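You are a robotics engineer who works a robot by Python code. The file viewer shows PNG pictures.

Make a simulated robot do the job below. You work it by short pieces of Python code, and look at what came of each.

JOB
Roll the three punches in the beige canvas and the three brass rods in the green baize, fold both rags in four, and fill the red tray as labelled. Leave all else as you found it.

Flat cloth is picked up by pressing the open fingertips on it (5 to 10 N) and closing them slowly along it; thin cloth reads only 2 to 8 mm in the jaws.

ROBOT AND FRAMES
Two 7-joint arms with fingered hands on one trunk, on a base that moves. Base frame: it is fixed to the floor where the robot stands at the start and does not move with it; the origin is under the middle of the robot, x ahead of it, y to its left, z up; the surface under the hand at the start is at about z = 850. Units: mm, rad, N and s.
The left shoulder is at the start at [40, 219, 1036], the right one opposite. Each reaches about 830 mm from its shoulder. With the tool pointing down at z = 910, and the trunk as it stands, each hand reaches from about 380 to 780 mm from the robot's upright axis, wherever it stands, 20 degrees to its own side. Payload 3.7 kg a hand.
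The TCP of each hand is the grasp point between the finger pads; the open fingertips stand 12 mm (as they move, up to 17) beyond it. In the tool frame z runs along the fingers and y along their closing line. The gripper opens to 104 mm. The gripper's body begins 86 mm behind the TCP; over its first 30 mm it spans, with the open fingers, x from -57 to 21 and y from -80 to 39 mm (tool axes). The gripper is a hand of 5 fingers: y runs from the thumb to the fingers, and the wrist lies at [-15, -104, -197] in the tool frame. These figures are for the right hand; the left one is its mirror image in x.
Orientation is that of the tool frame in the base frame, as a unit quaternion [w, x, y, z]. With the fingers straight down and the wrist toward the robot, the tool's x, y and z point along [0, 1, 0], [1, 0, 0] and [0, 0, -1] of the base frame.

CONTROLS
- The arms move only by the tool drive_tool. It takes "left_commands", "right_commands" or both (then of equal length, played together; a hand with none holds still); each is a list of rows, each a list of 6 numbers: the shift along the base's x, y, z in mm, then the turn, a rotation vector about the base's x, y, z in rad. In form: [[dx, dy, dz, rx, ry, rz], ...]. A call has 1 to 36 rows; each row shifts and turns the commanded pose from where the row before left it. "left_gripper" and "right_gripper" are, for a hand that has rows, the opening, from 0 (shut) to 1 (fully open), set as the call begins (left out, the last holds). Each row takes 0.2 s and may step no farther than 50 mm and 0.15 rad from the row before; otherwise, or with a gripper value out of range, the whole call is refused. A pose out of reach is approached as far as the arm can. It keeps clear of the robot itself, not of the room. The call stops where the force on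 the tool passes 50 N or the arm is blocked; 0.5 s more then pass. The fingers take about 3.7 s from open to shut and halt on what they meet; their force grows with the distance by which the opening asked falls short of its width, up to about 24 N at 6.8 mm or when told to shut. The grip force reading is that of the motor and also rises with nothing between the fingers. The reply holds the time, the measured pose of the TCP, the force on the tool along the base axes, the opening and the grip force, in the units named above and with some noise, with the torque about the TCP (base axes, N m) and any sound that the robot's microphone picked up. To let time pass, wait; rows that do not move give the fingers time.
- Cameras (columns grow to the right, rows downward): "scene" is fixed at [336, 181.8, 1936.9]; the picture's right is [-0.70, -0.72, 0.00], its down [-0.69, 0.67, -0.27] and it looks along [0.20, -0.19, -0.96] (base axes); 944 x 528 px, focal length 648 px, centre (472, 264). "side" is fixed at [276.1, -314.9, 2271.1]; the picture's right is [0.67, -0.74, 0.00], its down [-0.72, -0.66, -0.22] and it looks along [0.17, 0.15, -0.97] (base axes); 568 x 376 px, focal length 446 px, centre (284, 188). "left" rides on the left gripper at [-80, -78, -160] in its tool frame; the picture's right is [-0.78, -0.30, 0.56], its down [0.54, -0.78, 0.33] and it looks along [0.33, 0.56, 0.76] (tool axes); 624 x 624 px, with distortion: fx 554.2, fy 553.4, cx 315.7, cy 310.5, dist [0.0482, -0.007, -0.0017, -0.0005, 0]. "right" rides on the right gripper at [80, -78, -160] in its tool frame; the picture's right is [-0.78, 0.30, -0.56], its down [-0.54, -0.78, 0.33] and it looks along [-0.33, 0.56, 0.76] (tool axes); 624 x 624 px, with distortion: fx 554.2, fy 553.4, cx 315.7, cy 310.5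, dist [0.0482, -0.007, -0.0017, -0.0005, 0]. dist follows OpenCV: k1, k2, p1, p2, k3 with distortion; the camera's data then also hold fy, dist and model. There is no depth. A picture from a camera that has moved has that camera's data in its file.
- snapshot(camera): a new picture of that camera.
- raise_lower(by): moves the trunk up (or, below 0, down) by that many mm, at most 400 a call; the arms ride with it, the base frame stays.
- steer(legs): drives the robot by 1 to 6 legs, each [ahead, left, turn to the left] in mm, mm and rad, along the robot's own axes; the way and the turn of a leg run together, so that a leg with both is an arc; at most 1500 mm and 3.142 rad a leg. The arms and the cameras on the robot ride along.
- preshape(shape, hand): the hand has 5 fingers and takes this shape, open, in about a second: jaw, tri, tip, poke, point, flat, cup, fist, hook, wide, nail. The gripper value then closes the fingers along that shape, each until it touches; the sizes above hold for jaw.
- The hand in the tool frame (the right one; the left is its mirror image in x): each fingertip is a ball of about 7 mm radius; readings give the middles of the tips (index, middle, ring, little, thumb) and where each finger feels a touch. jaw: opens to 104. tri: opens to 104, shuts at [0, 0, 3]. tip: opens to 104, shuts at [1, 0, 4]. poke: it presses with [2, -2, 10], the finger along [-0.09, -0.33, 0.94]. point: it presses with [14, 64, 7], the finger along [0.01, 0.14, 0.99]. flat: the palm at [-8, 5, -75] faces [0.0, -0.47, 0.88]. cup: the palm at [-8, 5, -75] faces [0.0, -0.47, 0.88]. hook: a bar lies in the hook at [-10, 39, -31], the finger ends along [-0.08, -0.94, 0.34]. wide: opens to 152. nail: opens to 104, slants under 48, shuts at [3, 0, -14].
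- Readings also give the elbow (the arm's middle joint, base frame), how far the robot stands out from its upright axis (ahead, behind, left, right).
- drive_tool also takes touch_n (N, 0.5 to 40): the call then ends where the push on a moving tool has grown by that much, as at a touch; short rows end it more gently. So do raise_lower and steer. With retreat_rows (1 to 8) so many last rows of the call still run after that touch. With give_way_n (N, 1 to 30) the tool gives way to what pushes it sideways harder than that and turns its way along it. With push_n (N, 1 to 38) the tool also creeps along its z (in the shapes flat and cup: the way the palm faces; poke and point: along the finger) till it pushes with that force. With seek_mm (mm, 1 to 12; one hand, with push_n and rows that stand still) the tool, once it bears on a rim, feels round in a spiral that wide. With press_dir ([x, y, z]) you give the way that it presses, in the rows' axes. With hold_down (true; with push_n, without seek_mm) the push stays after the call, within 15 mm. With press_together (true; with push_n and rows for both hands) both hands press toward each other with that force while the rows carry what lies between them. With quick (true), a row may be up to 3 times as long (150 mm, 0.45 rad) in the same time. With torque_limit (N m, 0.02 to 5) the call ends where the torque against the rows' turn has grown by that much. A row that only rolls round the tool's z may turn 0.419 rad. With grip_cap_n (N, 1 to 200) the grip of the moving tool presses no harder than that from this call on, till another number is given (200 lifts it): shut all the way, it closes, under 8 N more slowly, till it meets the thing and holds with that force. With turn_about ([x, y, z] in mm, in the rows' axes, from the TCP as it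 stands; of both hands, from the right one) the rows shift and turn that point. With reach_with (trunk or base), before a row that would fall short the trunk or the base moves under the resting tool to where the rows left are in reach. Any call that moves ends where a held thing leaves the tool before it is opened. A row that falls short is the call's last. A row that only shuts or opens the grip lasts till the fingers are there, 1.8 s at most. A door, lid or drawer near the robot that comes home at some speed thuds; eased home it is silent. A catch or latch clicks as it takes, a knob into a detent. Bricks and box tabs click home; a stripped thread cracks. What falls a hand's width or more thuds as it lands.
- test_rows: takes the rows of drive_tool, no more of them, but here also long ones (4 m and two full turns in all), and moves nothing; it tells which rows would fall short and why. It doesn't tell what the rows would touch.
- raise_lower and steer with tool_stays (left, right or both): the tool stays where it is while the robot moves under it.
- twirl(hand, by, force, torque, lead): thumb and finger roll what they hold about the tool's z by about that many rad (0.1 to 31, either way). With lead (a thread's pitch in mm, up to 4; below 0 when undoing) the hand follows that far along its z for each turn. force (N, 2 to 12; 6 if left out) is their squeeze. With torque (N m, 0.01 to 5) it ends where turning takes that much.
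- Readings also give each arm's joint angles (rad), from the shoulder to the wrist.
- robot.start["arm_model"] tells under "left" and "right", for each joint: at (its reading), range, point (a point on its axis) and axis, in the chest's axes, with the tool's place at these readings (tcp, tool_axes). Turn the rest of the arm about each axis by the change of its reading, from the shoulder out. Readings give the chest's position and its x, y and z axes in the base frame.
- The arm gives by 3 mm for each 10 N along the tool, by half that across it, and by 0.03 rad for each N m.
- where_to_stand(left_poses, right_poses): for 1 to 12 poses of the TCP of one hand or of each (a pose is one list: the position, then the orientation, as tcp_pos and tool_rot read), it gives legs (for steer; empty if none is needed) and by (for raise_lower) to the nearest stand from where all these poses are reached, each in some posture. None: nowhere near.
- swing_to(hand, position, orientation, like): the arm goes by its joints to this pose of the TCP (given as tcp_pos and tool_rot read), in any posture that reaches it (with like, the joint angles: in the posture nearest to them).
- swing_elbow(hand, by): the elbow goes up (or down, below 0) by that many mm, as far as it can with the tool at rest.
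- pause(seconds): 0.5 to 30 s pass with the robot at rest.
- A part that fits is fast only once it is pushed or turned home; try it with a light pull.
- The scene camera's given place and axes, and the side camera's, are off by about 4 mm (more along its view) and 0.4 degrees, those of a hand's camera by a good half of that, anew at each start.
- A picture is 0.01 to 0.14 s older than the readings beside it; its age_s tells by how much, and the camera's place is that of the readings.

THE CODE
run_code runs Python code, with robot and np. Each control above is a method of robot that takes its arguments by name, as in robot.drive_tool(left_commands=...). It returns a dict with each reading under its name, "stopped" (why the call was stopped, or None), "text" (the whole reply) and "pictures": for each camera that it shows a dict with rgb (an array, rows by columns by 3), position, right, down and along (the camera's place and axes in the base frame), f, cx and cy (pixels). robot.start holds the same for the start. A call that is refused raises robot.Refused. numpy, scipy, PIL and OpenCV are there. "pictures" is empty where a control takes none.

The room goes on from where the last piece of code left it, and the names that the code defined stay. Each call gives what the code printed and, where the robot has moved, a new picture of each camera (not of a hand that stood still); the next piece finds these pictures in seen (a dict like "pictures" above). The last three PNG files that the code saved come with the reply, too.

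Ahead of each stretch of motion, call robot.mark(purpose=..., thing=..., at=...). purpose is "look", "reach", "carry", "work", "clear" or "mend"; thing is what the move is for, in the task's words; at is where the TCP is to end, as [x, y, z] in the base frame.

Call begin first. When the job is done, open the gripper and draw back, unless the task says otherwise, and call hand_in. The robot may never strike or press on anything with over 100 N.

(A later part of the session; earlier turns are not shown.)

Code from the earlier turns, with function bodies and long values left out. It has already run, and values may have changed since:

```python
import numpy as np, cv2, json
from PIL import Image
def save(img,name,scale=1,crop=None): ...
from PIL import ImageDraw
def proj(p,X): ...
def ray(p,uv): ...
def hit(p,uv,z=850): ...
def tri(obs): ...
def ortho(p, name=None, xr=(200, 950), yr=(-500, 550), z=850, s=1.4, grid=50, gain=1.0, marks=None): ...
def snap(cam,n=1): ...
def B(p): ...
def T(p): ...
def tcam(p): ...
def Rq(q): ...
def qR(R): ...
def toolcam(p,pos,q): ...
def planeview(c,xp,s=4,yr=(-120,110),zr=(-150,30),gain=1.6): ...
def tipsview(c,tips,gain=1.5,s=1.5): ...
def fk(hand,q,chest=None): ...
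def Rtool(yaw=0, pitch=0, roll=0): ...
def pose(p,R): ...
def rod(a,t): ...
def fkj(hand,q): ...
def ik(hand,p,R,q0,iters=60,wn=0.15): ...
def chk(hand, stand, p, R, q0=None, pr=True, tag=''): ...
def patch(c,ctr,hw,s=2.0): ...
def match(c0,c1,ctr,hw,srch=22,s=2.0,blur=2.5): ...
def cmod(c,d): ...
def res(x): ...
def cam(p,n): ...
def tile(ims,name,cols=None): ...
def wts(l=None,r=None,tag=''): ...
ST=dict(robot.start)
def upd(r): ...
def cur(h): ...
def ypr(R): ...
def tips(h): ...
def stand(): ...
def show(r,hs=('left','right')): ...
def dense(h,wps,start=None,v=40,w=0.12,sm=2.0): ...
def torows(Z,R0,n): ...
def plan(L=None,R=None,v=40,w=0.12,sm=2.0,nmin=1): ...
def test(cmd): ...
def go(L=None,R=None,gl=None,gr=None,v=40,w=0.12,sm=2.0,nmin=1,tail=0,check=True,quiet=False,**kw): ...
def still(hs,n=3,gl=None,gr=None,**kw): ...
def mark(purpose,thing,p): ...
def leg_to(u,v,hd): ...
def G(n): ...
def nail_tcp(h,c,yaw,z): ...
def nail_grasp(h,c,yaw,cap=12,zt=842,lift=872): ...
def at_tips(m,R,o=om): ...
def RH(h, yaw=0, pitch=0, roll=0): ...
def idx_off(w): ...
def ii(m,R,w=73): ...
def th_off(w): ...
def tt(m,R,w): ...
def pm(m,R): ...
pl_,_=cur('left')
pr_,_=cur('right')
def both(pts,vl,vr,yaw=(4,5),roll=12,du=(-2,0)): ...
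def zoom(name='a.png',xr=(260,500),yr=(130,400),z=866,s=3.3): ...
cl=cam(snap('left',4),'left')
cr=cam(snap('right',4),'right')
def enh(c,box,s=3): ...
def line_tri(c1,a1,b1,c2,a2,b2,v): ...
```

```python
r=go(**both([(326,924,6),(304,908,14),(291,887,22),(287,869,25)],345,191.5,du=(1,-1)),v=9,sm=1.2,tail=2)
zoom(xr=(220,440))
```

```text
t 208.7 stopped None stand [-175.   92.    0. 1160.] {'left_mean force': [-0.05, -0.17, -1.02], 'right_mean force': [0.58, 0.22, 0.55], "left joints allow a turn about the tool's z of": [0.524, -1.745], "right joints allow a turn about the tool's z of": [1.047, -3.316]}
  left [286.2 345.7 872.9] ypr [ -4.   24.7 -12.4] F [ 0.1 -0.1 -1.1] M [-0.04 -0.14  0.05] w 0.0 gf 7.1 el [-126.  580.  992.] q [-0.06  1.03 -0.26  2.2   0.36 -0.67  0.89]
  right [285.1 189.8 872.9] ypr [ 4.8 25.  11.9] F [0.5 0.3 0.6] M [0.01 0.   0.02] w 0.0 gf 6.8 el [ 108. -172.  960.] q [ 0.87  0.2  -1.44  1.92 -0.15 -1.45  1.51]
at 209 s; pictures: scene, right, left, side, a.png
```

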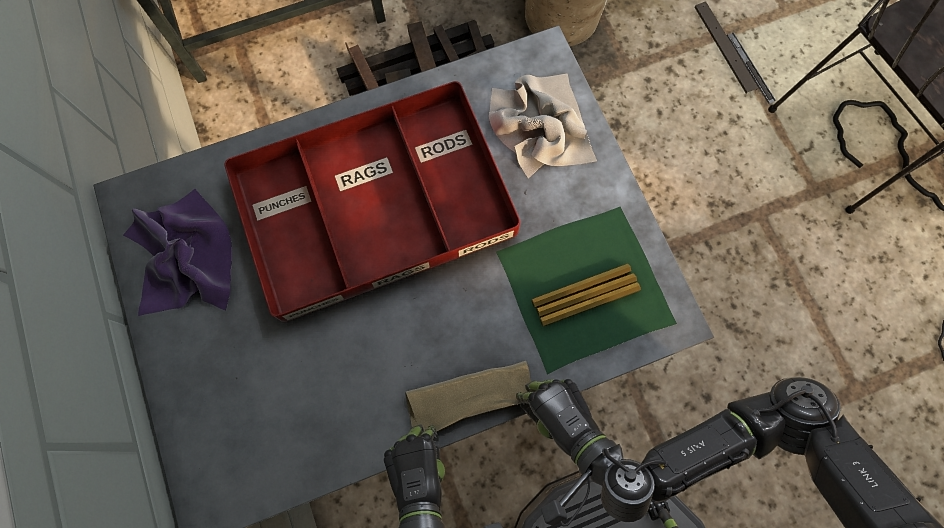

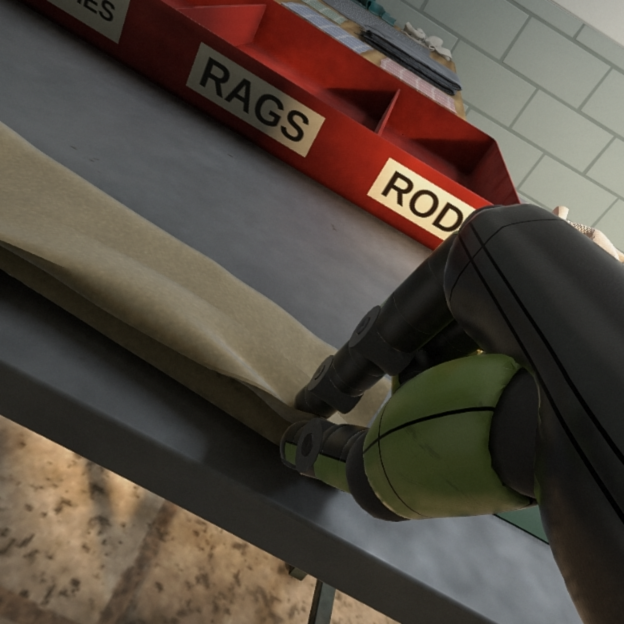

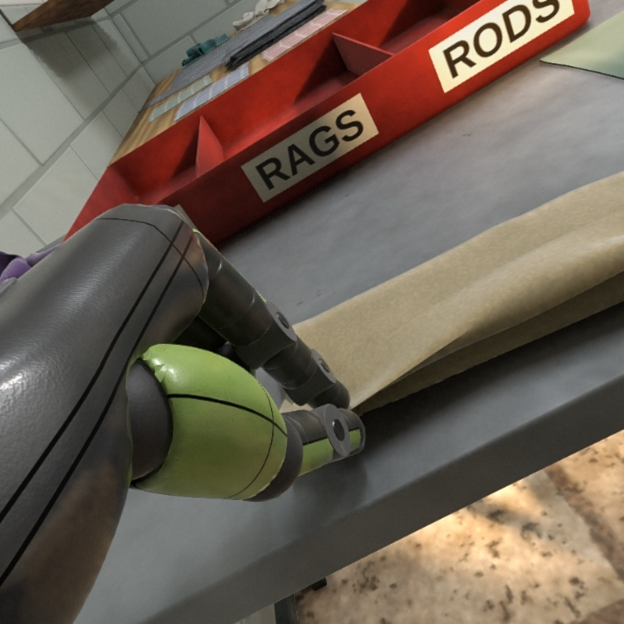

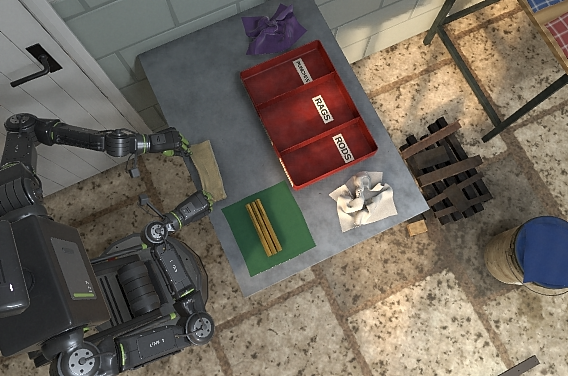

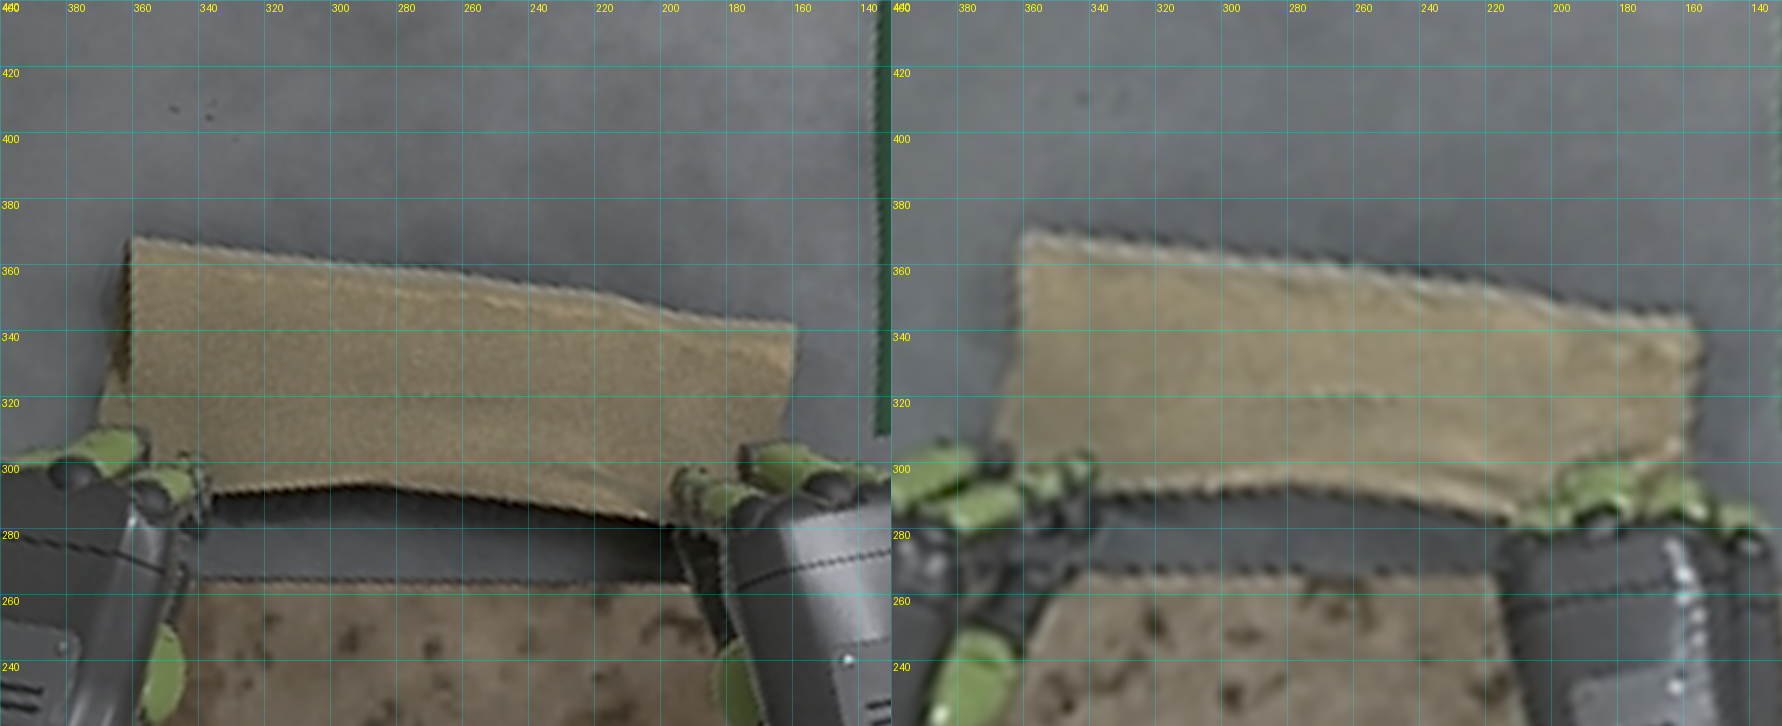

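```python
mark('clear','beige canvas',[250,268,900])
r=go(L=[ii([288,345,874],RH('left',4,25,12),16)+(3,),ii([268,348,876],RH('left',4,25,12),24)+(8,),ii([262,362,905],RH('left',4,20,10),24)+(12,)],
     R=[ii([287,191,874],RH('right',5,25,12),16)+(3,),ii([267,188,876],RH('right',5,25,12),24)+(8,),ii([262,170,905],RH('right',5,20,10),24)+(12,)],gl=0.24,gr=0.24,sm=1,tail=2)
zoom(xr=(220,440))
```

```text
t 211.7 stopped None stand [-175.   92.    0. 1159.] {'left_mean force': [-0.07, -0.14, -0.97], 'right_mean force': [-0.28, -0.18, 0.03], "left joints allow a turn about the tool's z of": [5.411, -1.222], "right joints allow a turn about the tool's z of": [0.524, -1.571]}
  left [242.6 364.2 901.4] ypr [ -4.1  20.6 -10.1] F [-0.1 -0.1 -1.2] M [-0.03 -0.14  0.04] w 25.9 gf 0.1 el [-147.  609. 1050.] q [-0.29  1.22 -0.02  2.37  0.45 -0.74  0.99]
  right [242.3 167.9 902.2] ypr [ 4.8 19.8 10.4] F [-0.1 -0.4  0.3] M [0.02 0.02 0.04] w 25.9 gf 0.0 el [ 109. -177.  963.] q [ 0.88  0.22 -1.38  2.11 -0.03 -1.66  1.44]
at 212 s; pictures: scene, right, left, side, a.png
```

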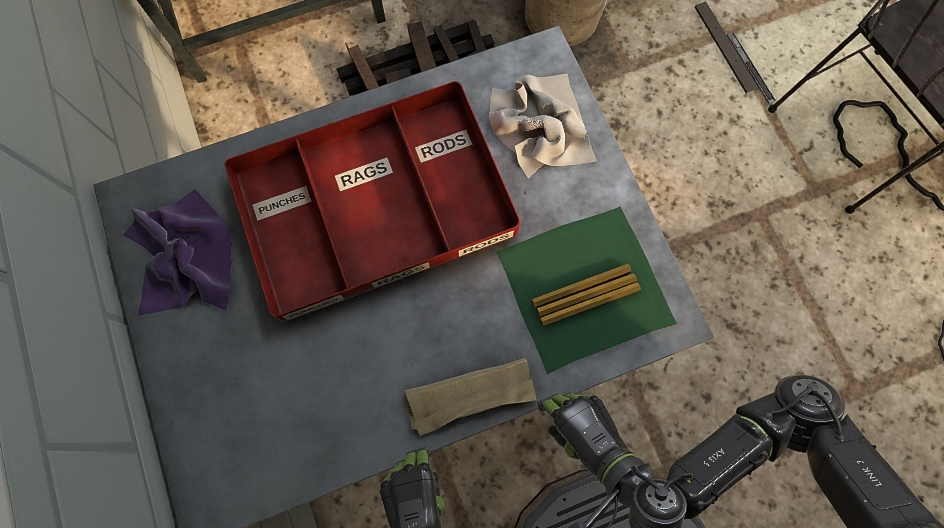

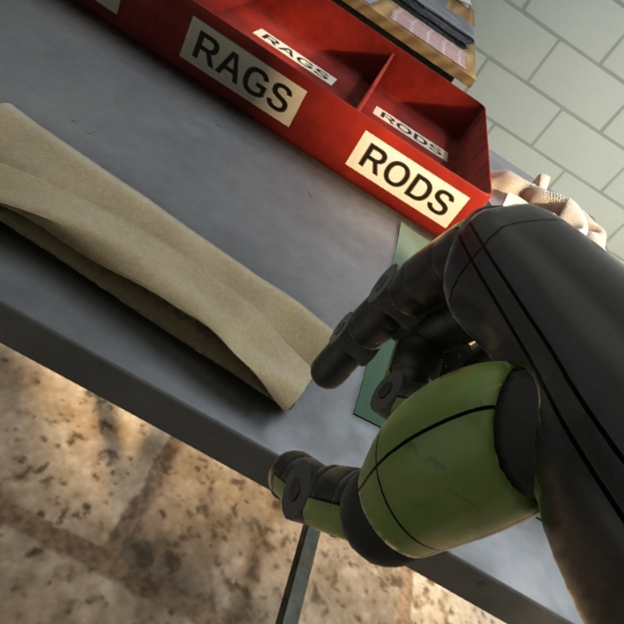

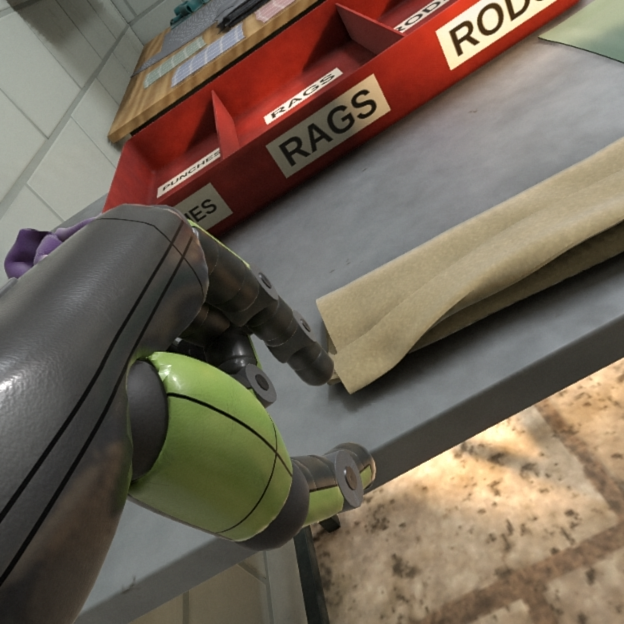

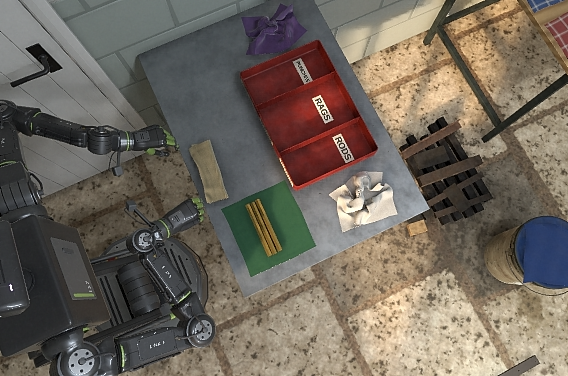

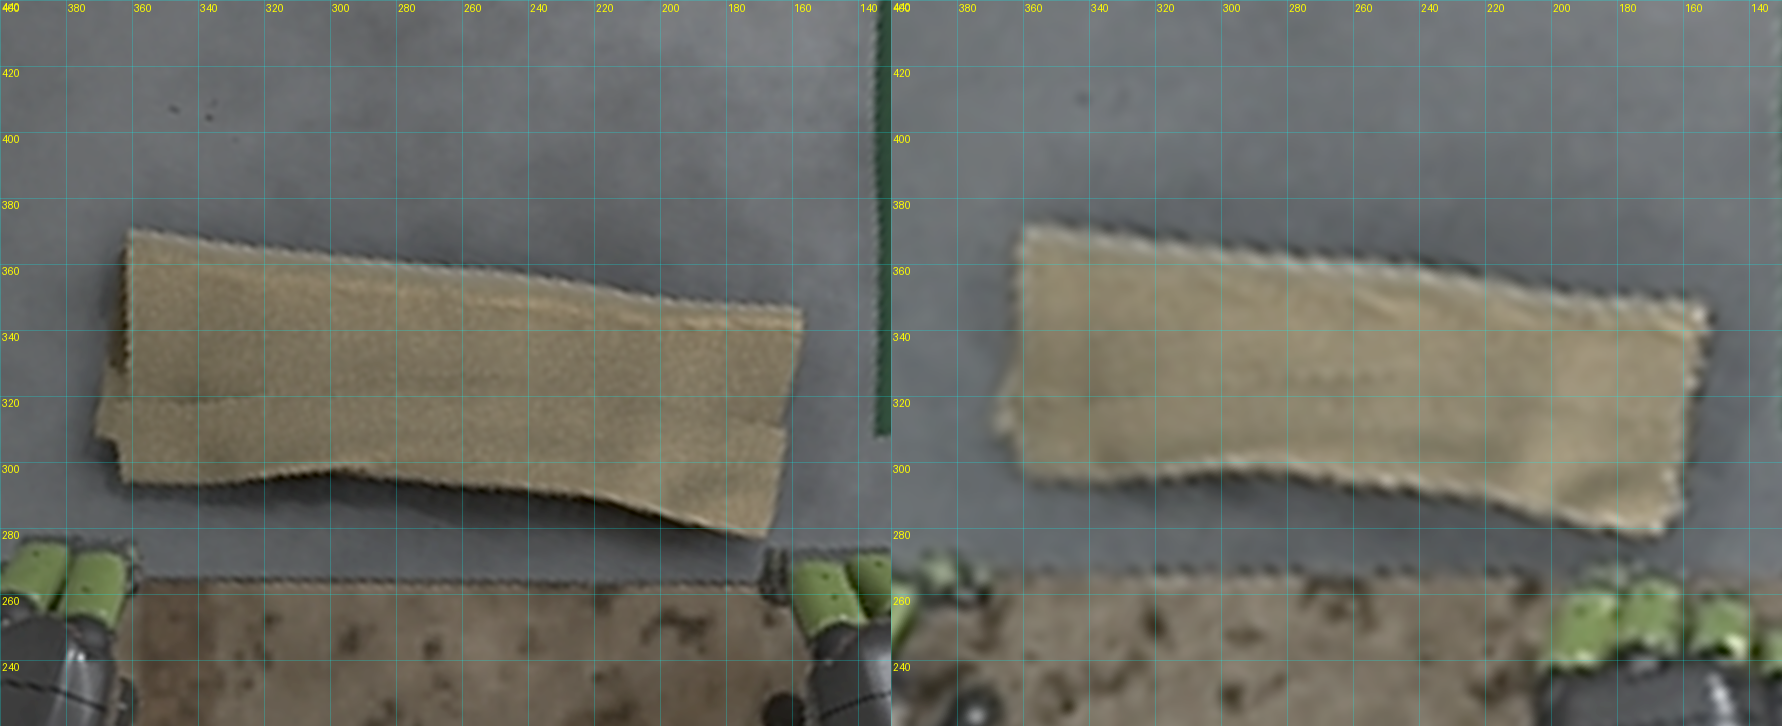

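```python
zoom('a.png',xr=(240,440),yr=(120,410),z=868,s=3.2)
pl=snap('left',2); pr_=snap('right',2)
tile([Image.fromarray(pl['rgb']),Image.fromarray(pr_['rgb'])],'b.png',2)
ortho(cam(snap('scene',2),'scene'),'c.png',xr=(200,950),yr=(-200,800),s=1.3,gain=1.2)
```

```text
at 212 s; pictures: a.png, b.png, c.png
```

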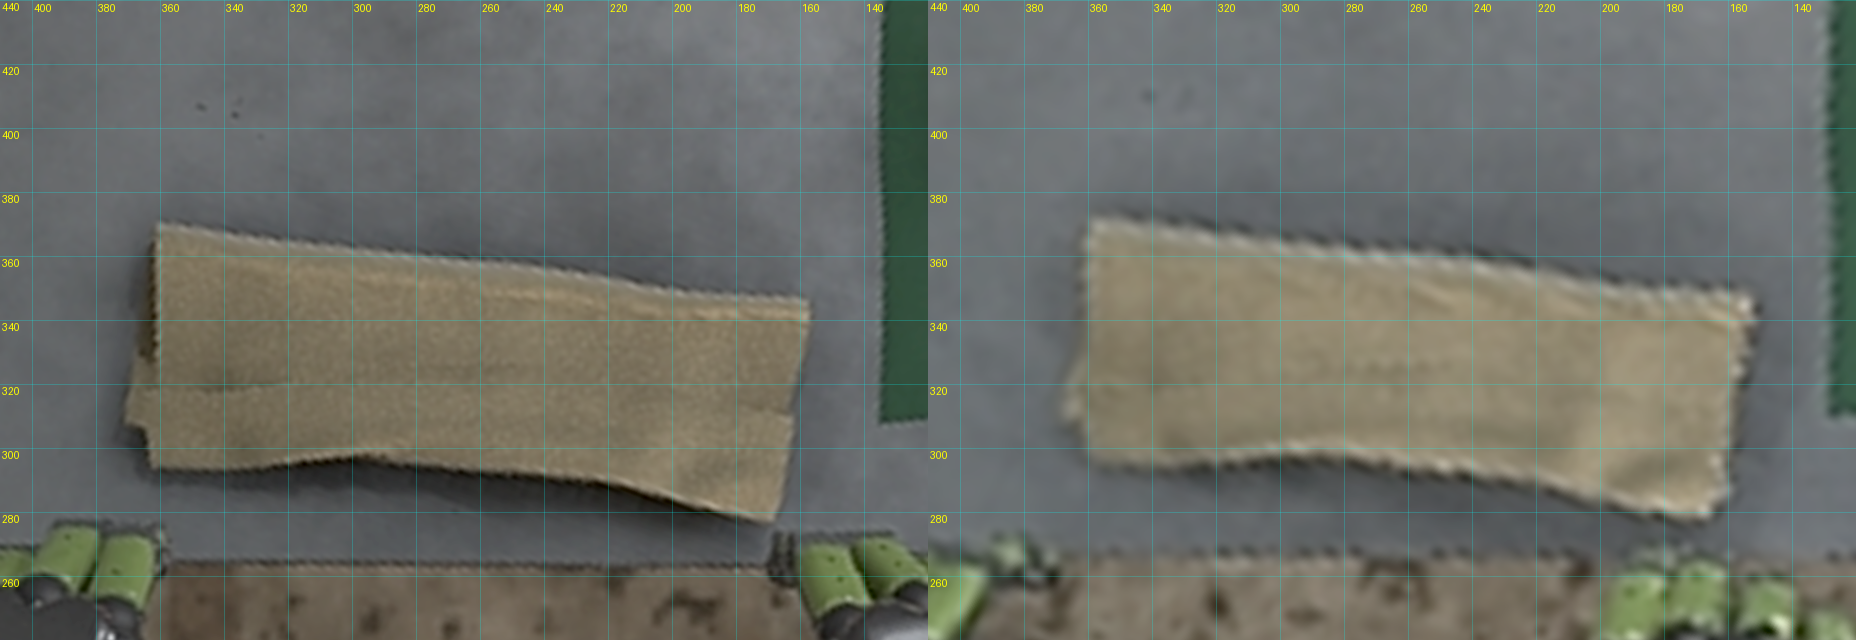

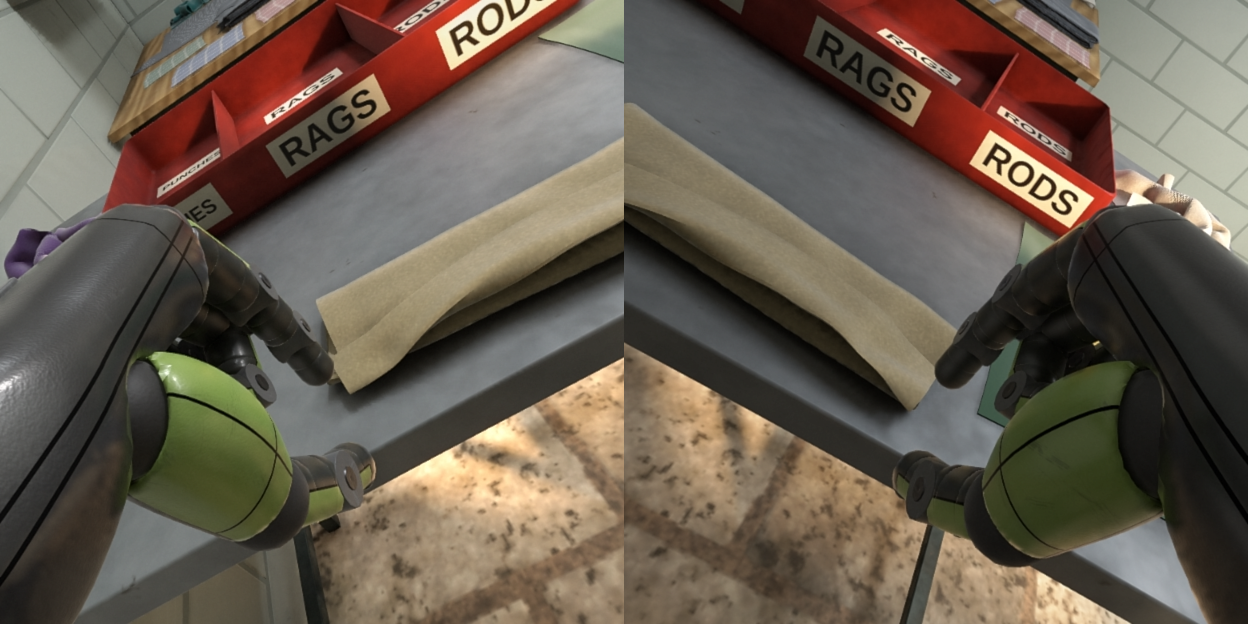

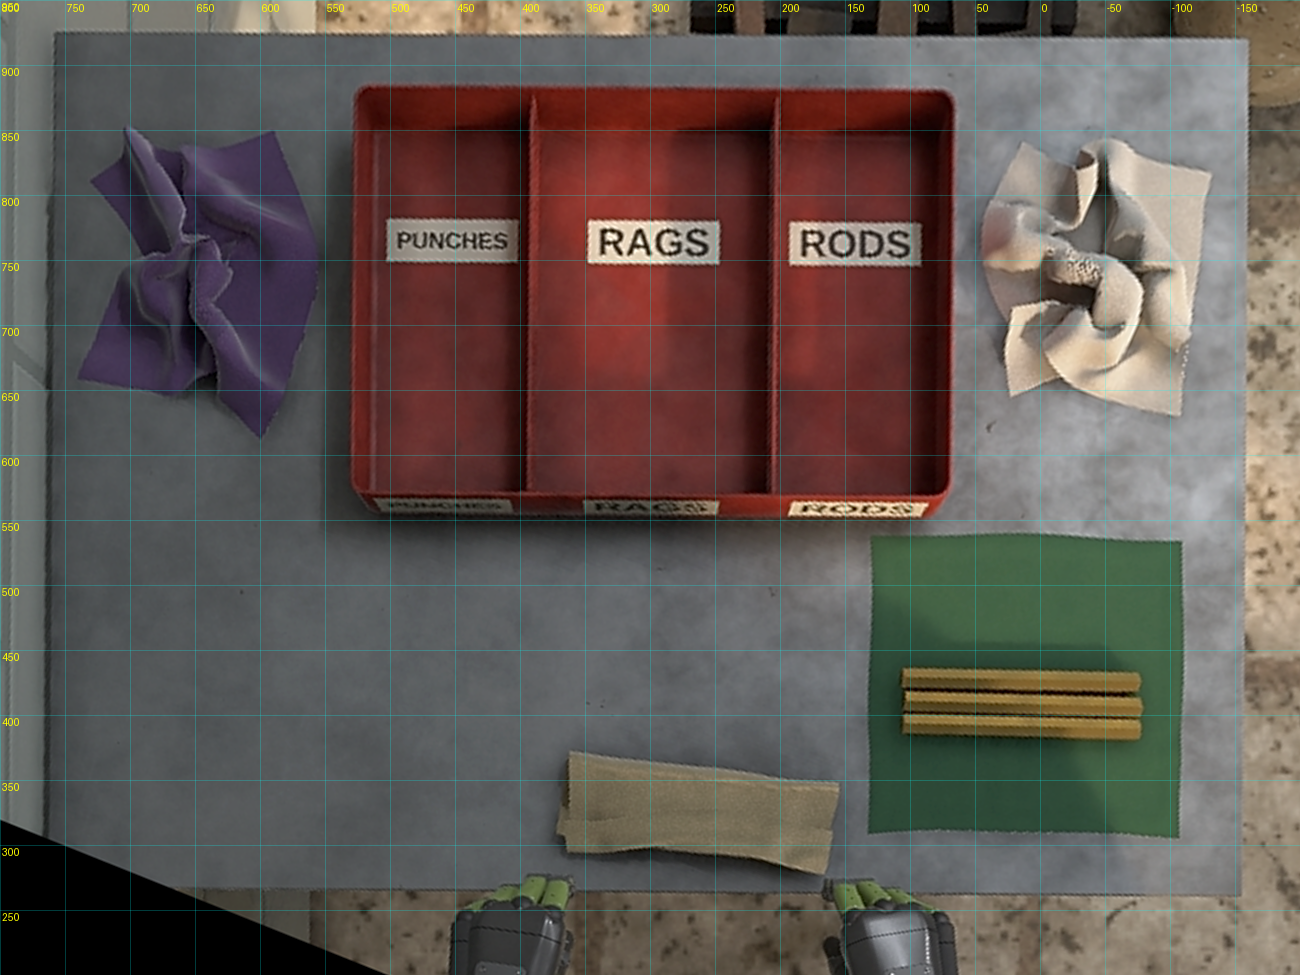

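```python
pl=snap('left',4); pr_=snap('right',4)
cl=cam(pl,'left'); cr=cam(pr_,'right')
print(cl['position'],cr['position'])
def crop(p,x0,y0,x1,y1,s=3,gain=1.3):
    im=np.clip(255*(p['rgb']/255.)**(1/gain),0,255).astype(np.uint8)
    I=Image.fromarray(im).crop((x0,y0,x1,y1)).resize((int((x1-x0)*s),int((y1-y0)*s)),Image.BICUBIC);D=ImageDraw.Draw(I,'RGBA')
    for x in range((x0//20+1)*20,x1,20):
        D.line([((x+.5-x0)*s,0),((x+.5-x0)*s,6)],fill=(0,255,255,255)); D.text(((x+.5-x0)*s+2,6),str(x),fill=(255,255,0,255))
    for y in range((y0//20+1)*20,y1,20):
        D.line([(0,(y+.5-y0)*s),(6,(y+.5-y0)*s)],fill=(0,255,255,255)); D.text((8,(y+.5-y0)*s-4),str(y),fill=(255,255,0,255))
    return I
tile([crop(pl,300,110,624,430),crop(pr_,0,90,340,430)],'a.png',2)
tile([ortho(c,None,xr=(250,390),yr=(140,390),z=872,s=3.6,grid=20,gain=1.3) for c in (cl,cr)],'b.png',2)
```

```text
[ 105.86480267  323.37137096 1034.1       ] [ 106.24884717  206.77311836 1037.4       ]
at 212 s; pictures: b.png
```

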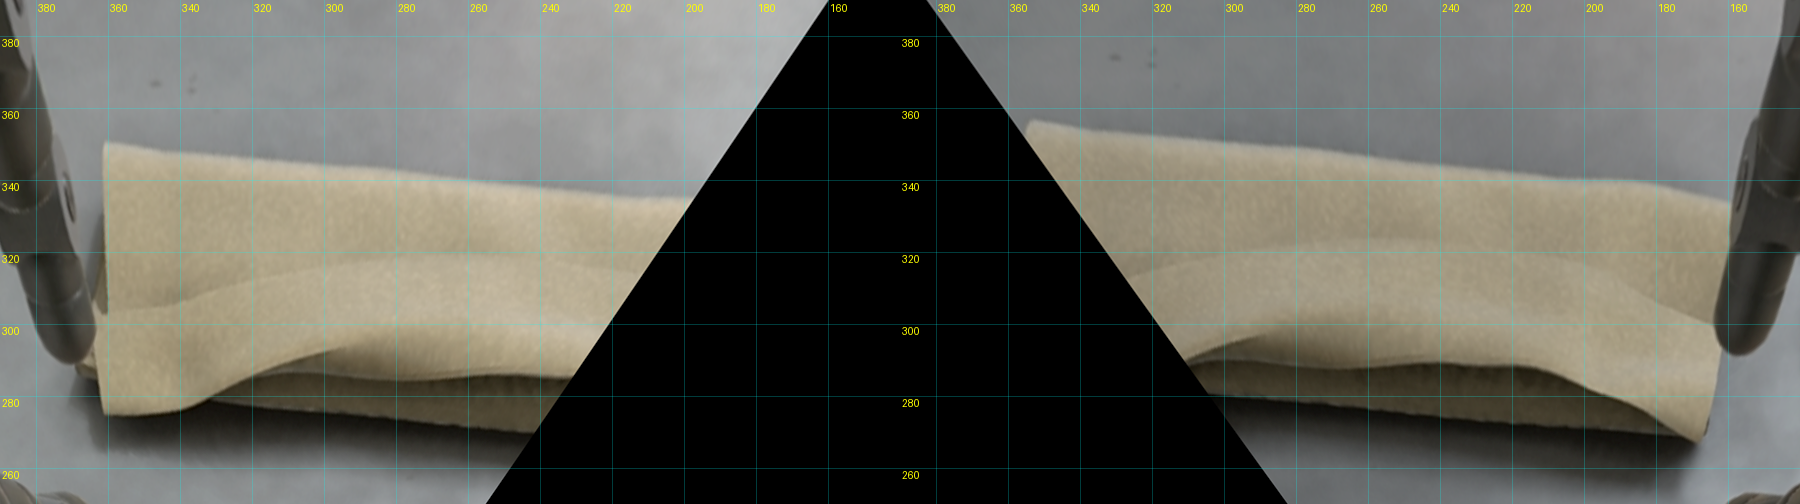

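```python
crop(pl,300,110,624,430,s=3).save('d.png'); crop(pr_,0,90,340,430,s=3).save('e.png')
```

```text
at 212 s; pictures: d.png, e.png
```

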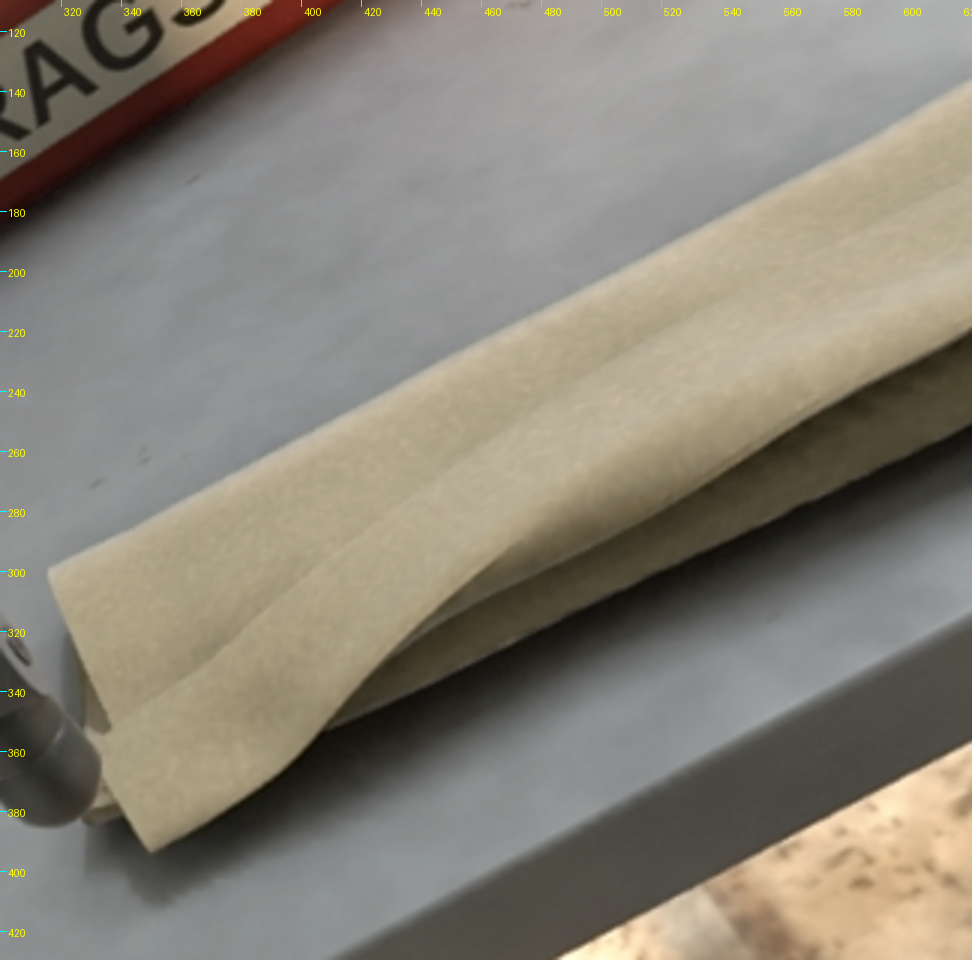

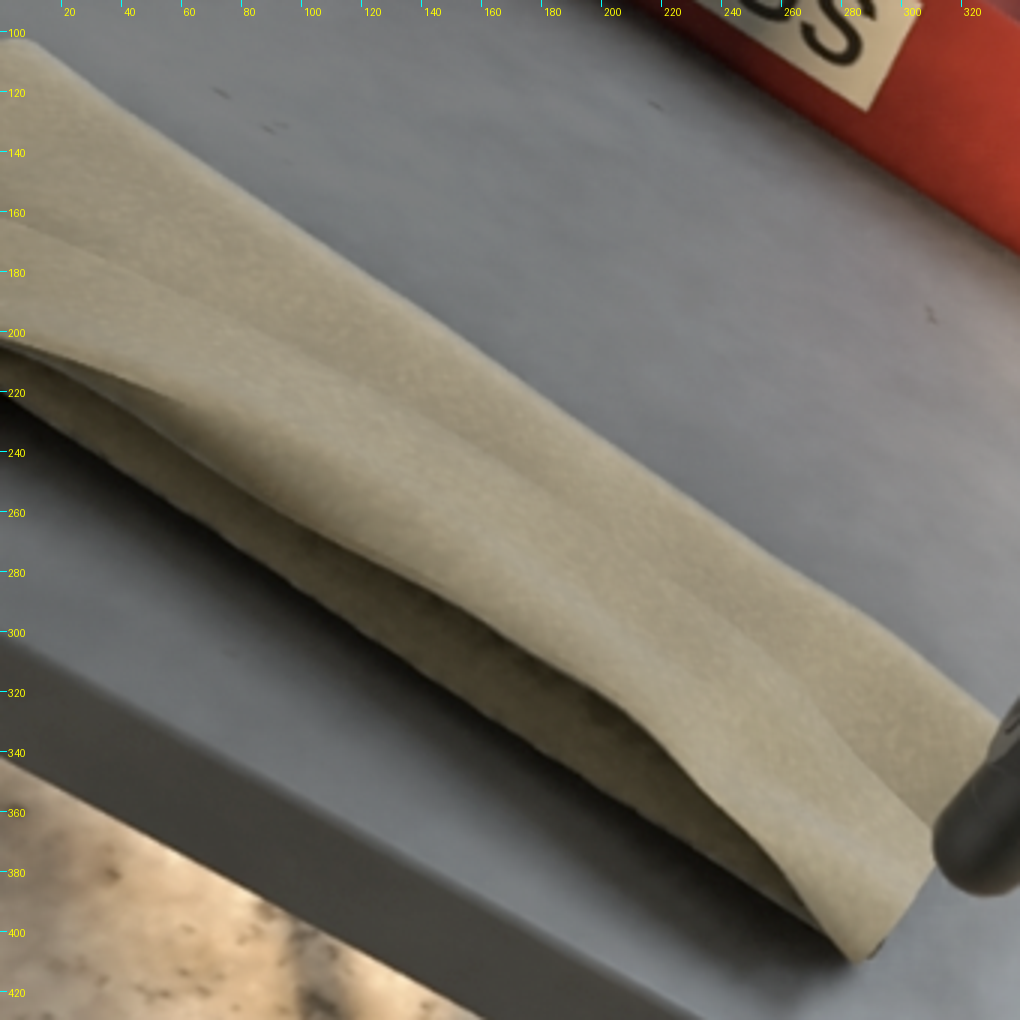

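```python
p0=robot.start['pictures']
tile([ortho(cam(p0[n],n),None,xr=(250,600),yr=(350,780),s=2.1,grid=20,gain=1.3) for n in('scene','side')],'a.png',2)
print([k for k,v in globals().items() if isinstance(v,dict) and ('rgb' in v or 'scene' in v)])
print({k:v for k,v in ST.items() if 'finger' in k or 'touch' in k})
```

```text
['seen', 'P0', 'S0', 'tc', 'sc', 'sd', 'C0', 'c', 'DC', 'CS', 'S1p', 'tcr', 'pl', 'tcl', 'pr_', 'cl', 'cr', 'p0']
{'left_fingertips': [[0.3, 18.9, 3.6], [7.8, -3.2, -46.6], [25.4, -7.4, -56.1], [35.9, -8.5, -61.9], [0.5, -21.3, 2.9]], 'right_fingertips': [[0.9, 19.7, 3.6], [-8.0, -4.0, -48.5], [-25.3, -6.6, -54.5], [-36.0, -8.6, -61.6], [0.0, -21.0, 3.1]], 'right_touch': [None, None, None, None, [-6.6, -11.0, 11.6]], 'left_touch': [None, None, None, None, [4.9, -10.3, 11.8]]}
at 212 s; pictures: a.png
```

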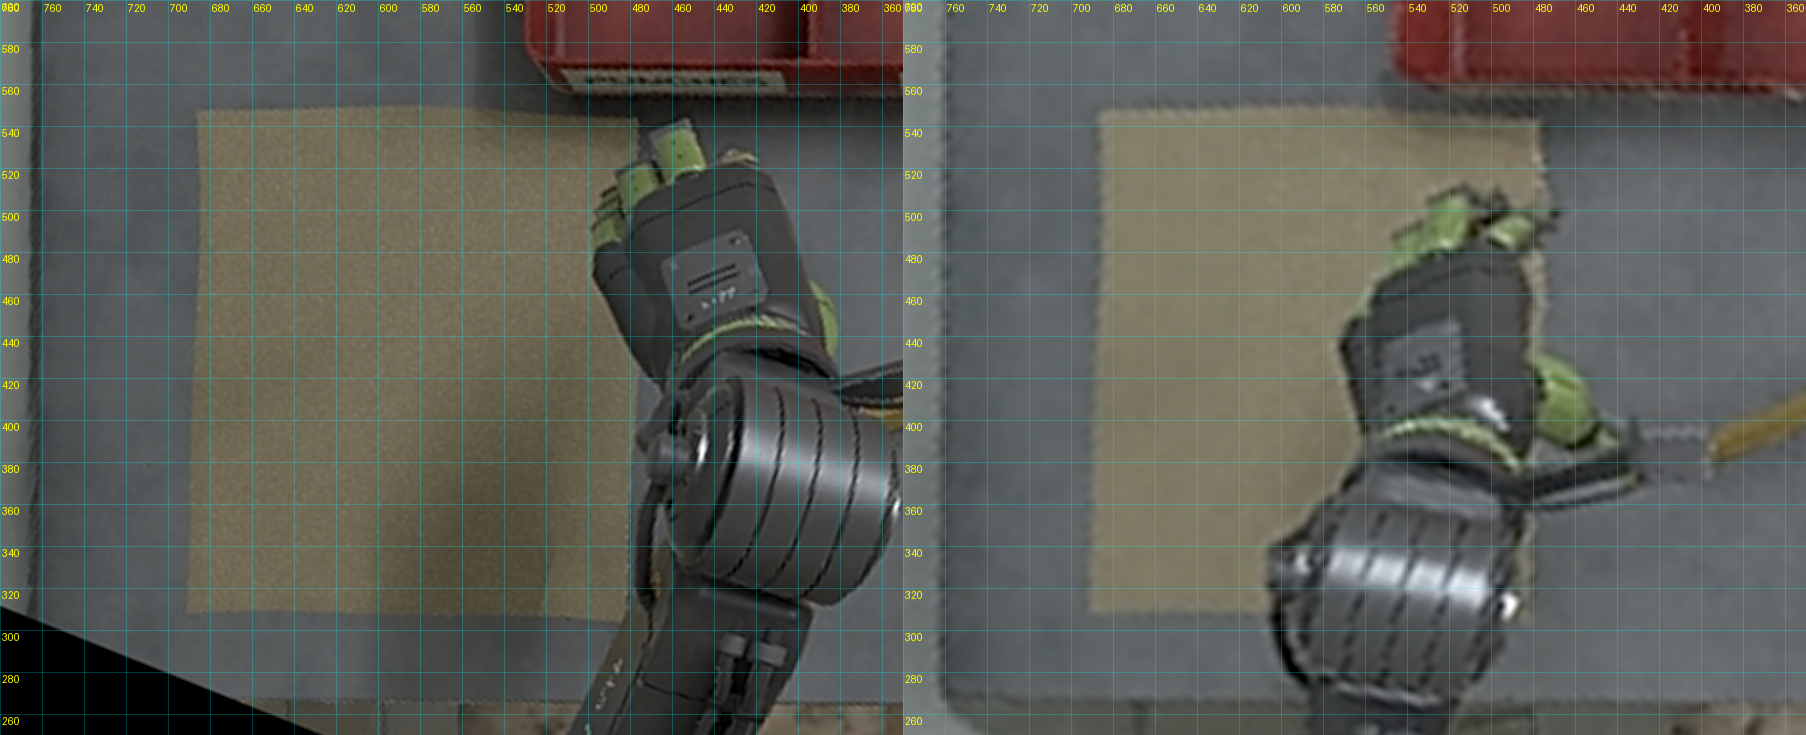

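```python
RLc=RH('left',11,0,12); RRc=RH('right',-1,0,12)
w0=14
wl=tt([312,350,868],RLc,w0); wr=tt([307,181,868],RRc,w0)
print(wl[0],wr[0])
mark('reach','beige canvas',wl[0])
up=np.array([0,0,24.])
r=go(L=[(wl[0]+up+[-12,0,4],RLc),(wl[0]+up*0.7,RLc,20),(wl[0],RLc,10)],R=[(wr[0]+up+[-12,0,4],RRc),(wr[0]+up*0.7,RRc,20),(wr[0],RRc,10)],gl=w0/104,gr=w0/104,v=28,w=0.1)
r=still(('left','right'),4,push_n=5,press_dir=[0,0,-1])
for h in('left','right'): print(np.round(tips(h)[[0,4]],1))
```

```text
[326.83152059 347.68891284 870.64099852] [321.98791832 180.17693784 870.64099852]
t 213.9 stopped None stand [-175.   92.    0. 1159.] {"left joints allow a turn about the tool's z of": [3.142, -2.618], "right joints allow a turn about the tool's z of": [1.745, -2.618]}
  left [327.6 347.8 870.7] ypr [-11.   -0.1 -11.7] F [0.  0.4 0.1] M [-0.04  0.   -0.02] w 12.9 gf 0.1 el [ -17.  561. 1004.] q [ 0.56  0.94 -0.56  1.87  1.   -1.14  0.46]
  right [322.4 180.7 870.1] ypr [-0.9  0.1 11.8] F [-0.5 -0.2  0.3] M [ 0.01 -0.06 -0.01] w 15.0 gf 0.0 el [ 126. -141.  978.] q [ 0.94  0.1  -1.15  1.66  0.35 -1.53  1.31]
t 215.2 stopped None stand [-175.   92.    0. 1159.] {'left_mean force': [0.07, 0.26, 1.37], 'right_mean force': [-0.11, 0.31, 1.07], "left joints allow a turn about the tool's z of": [3.142, -2.618], "right joints allow a turn about the tool's z of": [1.571, -2.618]}
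  left [326.9 347.8 864.5] ypr [-11.   -0.2 -11.8] F [0.3 0.1 3.6] M [-0.03  0.04 -0.02] w 13.3 gf 0.1 el [ -18.  561. 1002.] q [ 0.55  0.94 -0.56  1.86  1.   -1.13  0.46]
  right [322.4 180.6 863.8] ypr [-1.1  0.1 11.9] F [-0.4  0.6  2.7] M [-0.    0.01 -0.02] w 15.0 gf 0.1 el [ 124. -142.  975.] q [ 0.93  0.1  -1.16  1.65  0.34 -1.52  1.31]
[[339.9 343.7 861.2]
 [312.9 349.8 861.3]]
[[335.7 181.5 860.3]
 [308.7 182.3 861.3]]
at 215 s; pictures: scene, right, left, side
```

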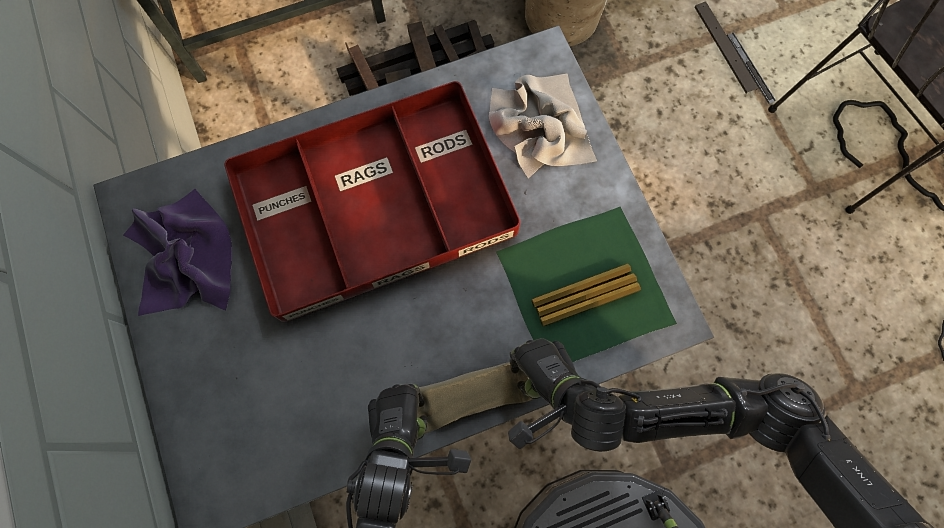

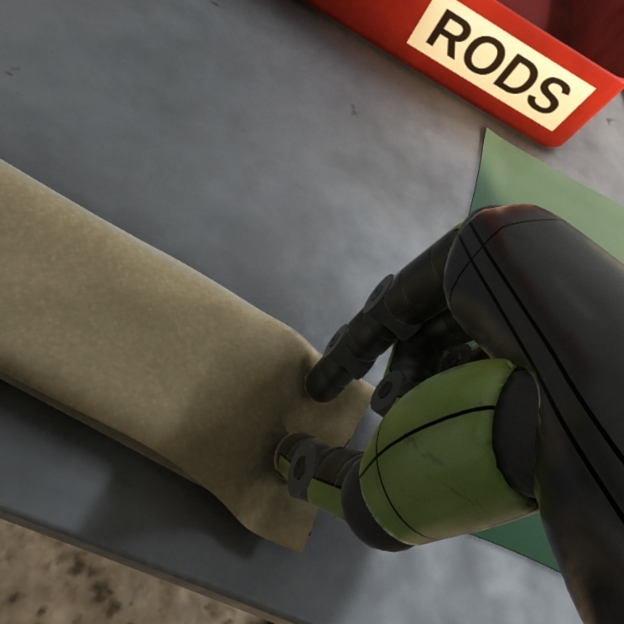

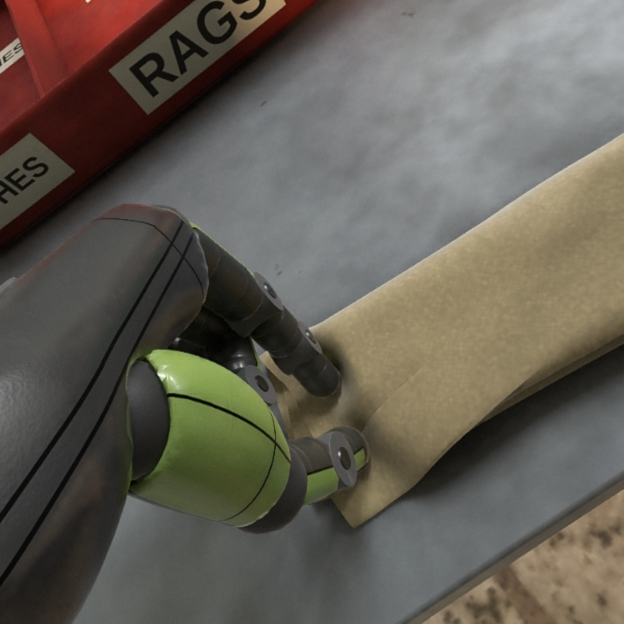

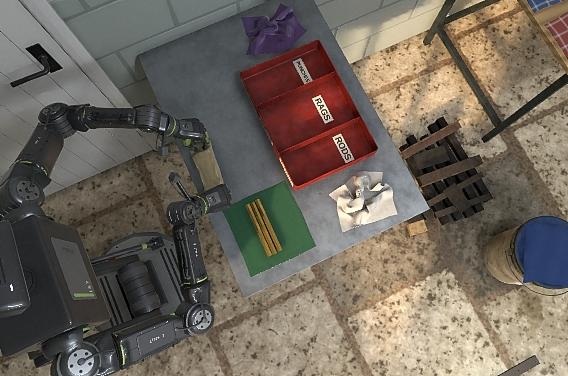

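```python
def spread(hs,w1,keep,extra=2,**kw):
    # change the opening to w1 while the TCP shifts so that the index (keep=+1) or the thumb (keep=-1) stays put
    cmd={}; n=0
    for h in hs:
        dw=w1-ST[h+'_grip_width']; n=max(n,int(round(abs(dw)/5.6)))
    for h in hs:
        p,R=cur(h); dw=w1-ST[h+'_grip_width']; d=-keep*dw/2*R[:,1]; d[2]=0
        cmd[h+'_commands']=[list(map(float,np.r_[B(d/n),0,0,0]))]*n+[[0.]*6]*extra; cmd[h+'_gripper']=w1/104
    r=upd(robot.drive_tool(**cmd,**kw)); show(r,hs)
    for h in hs: print(np.round(tips(h)[[0,4]],1))
    return r
mark('work','beige canvas',cur('left')[0]+[-25,4,0])
r=spread(('left','right'),64,+1,extra=1,push_n=4,press_dir=[0,0,-1])
```

```text
t 217.7 stopped None stand [-175.   92.    0. 1159.] {"left joints allow a turn about the tool's z of": [3.142, -2.443], "right joints allow a turn about the tool's z of": [1.92, -3.142]}
  left [302.5 352.2 861.9] ypr [-11.    0.3 -11.7] F [0.5 0.3 4.7] M [-0.09 -0.23  0.  ] w 62.6 gf 0.0 el [ -40.  575. 1009.] q [ 0.46  1.01 -0.53  1.95  1.   -1.08  0.5 ]
  right [298.7 181.1 861.1] ypr [-1.1  0.6 12. ] F [ 1.3 -0.6  5.6] M [ 0.04 -0.16  0.01] w 26.9 gf 0.4 el [ 116. -145.  966.] q [ 0.89  0.11 -1.18  1.73  0.3  -1.56  1.35]
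[[339.8 345.  858.6]
 [263.7 358.6 858.8]]
[[317.8 183.1 857.9]
 [273.4 182.2 857.4]]
at 218 s; pictures: scene, right, left, side
```

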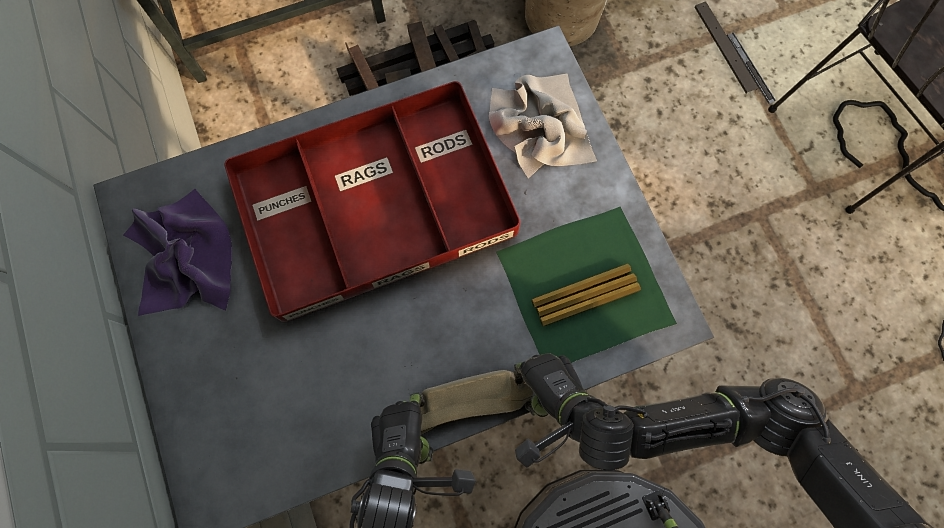

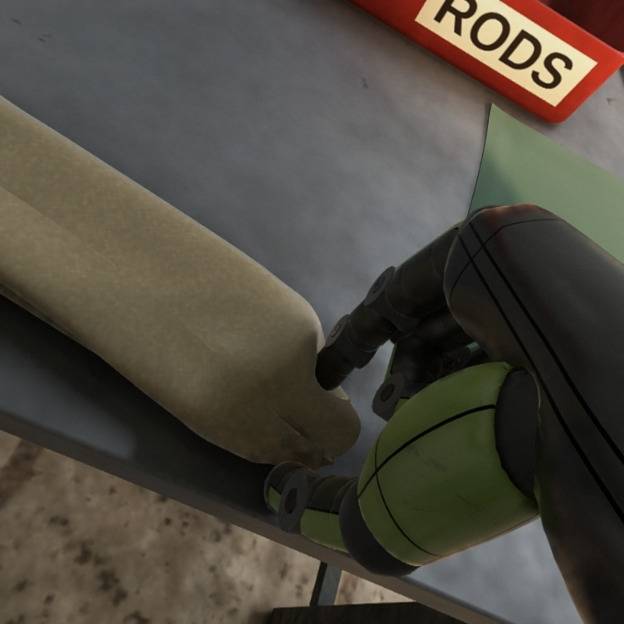

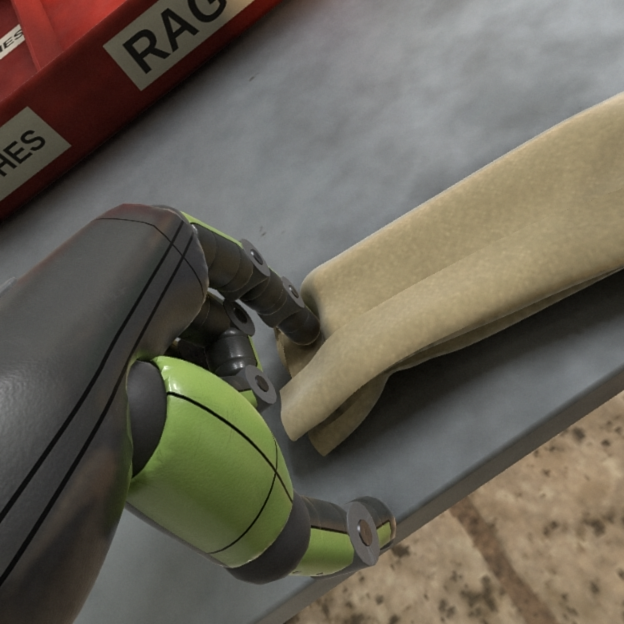

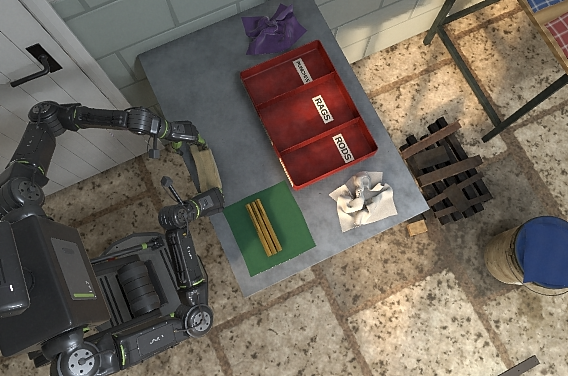

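```python
pl=snap('left',4); pr_=snap('right',4)
crop(pl,250,80,624,500,s=2.6,gain=1.6).save('d.png'); crop(pr_,0,90,400,540,s=2.4,gain=1.8).save('e.png')
zoom('f.png',xr=(240,440),yr=(120,410),z=864,s=3.2)
```

```text
at 218 s; pictures: d.png, e.png, f.png
```

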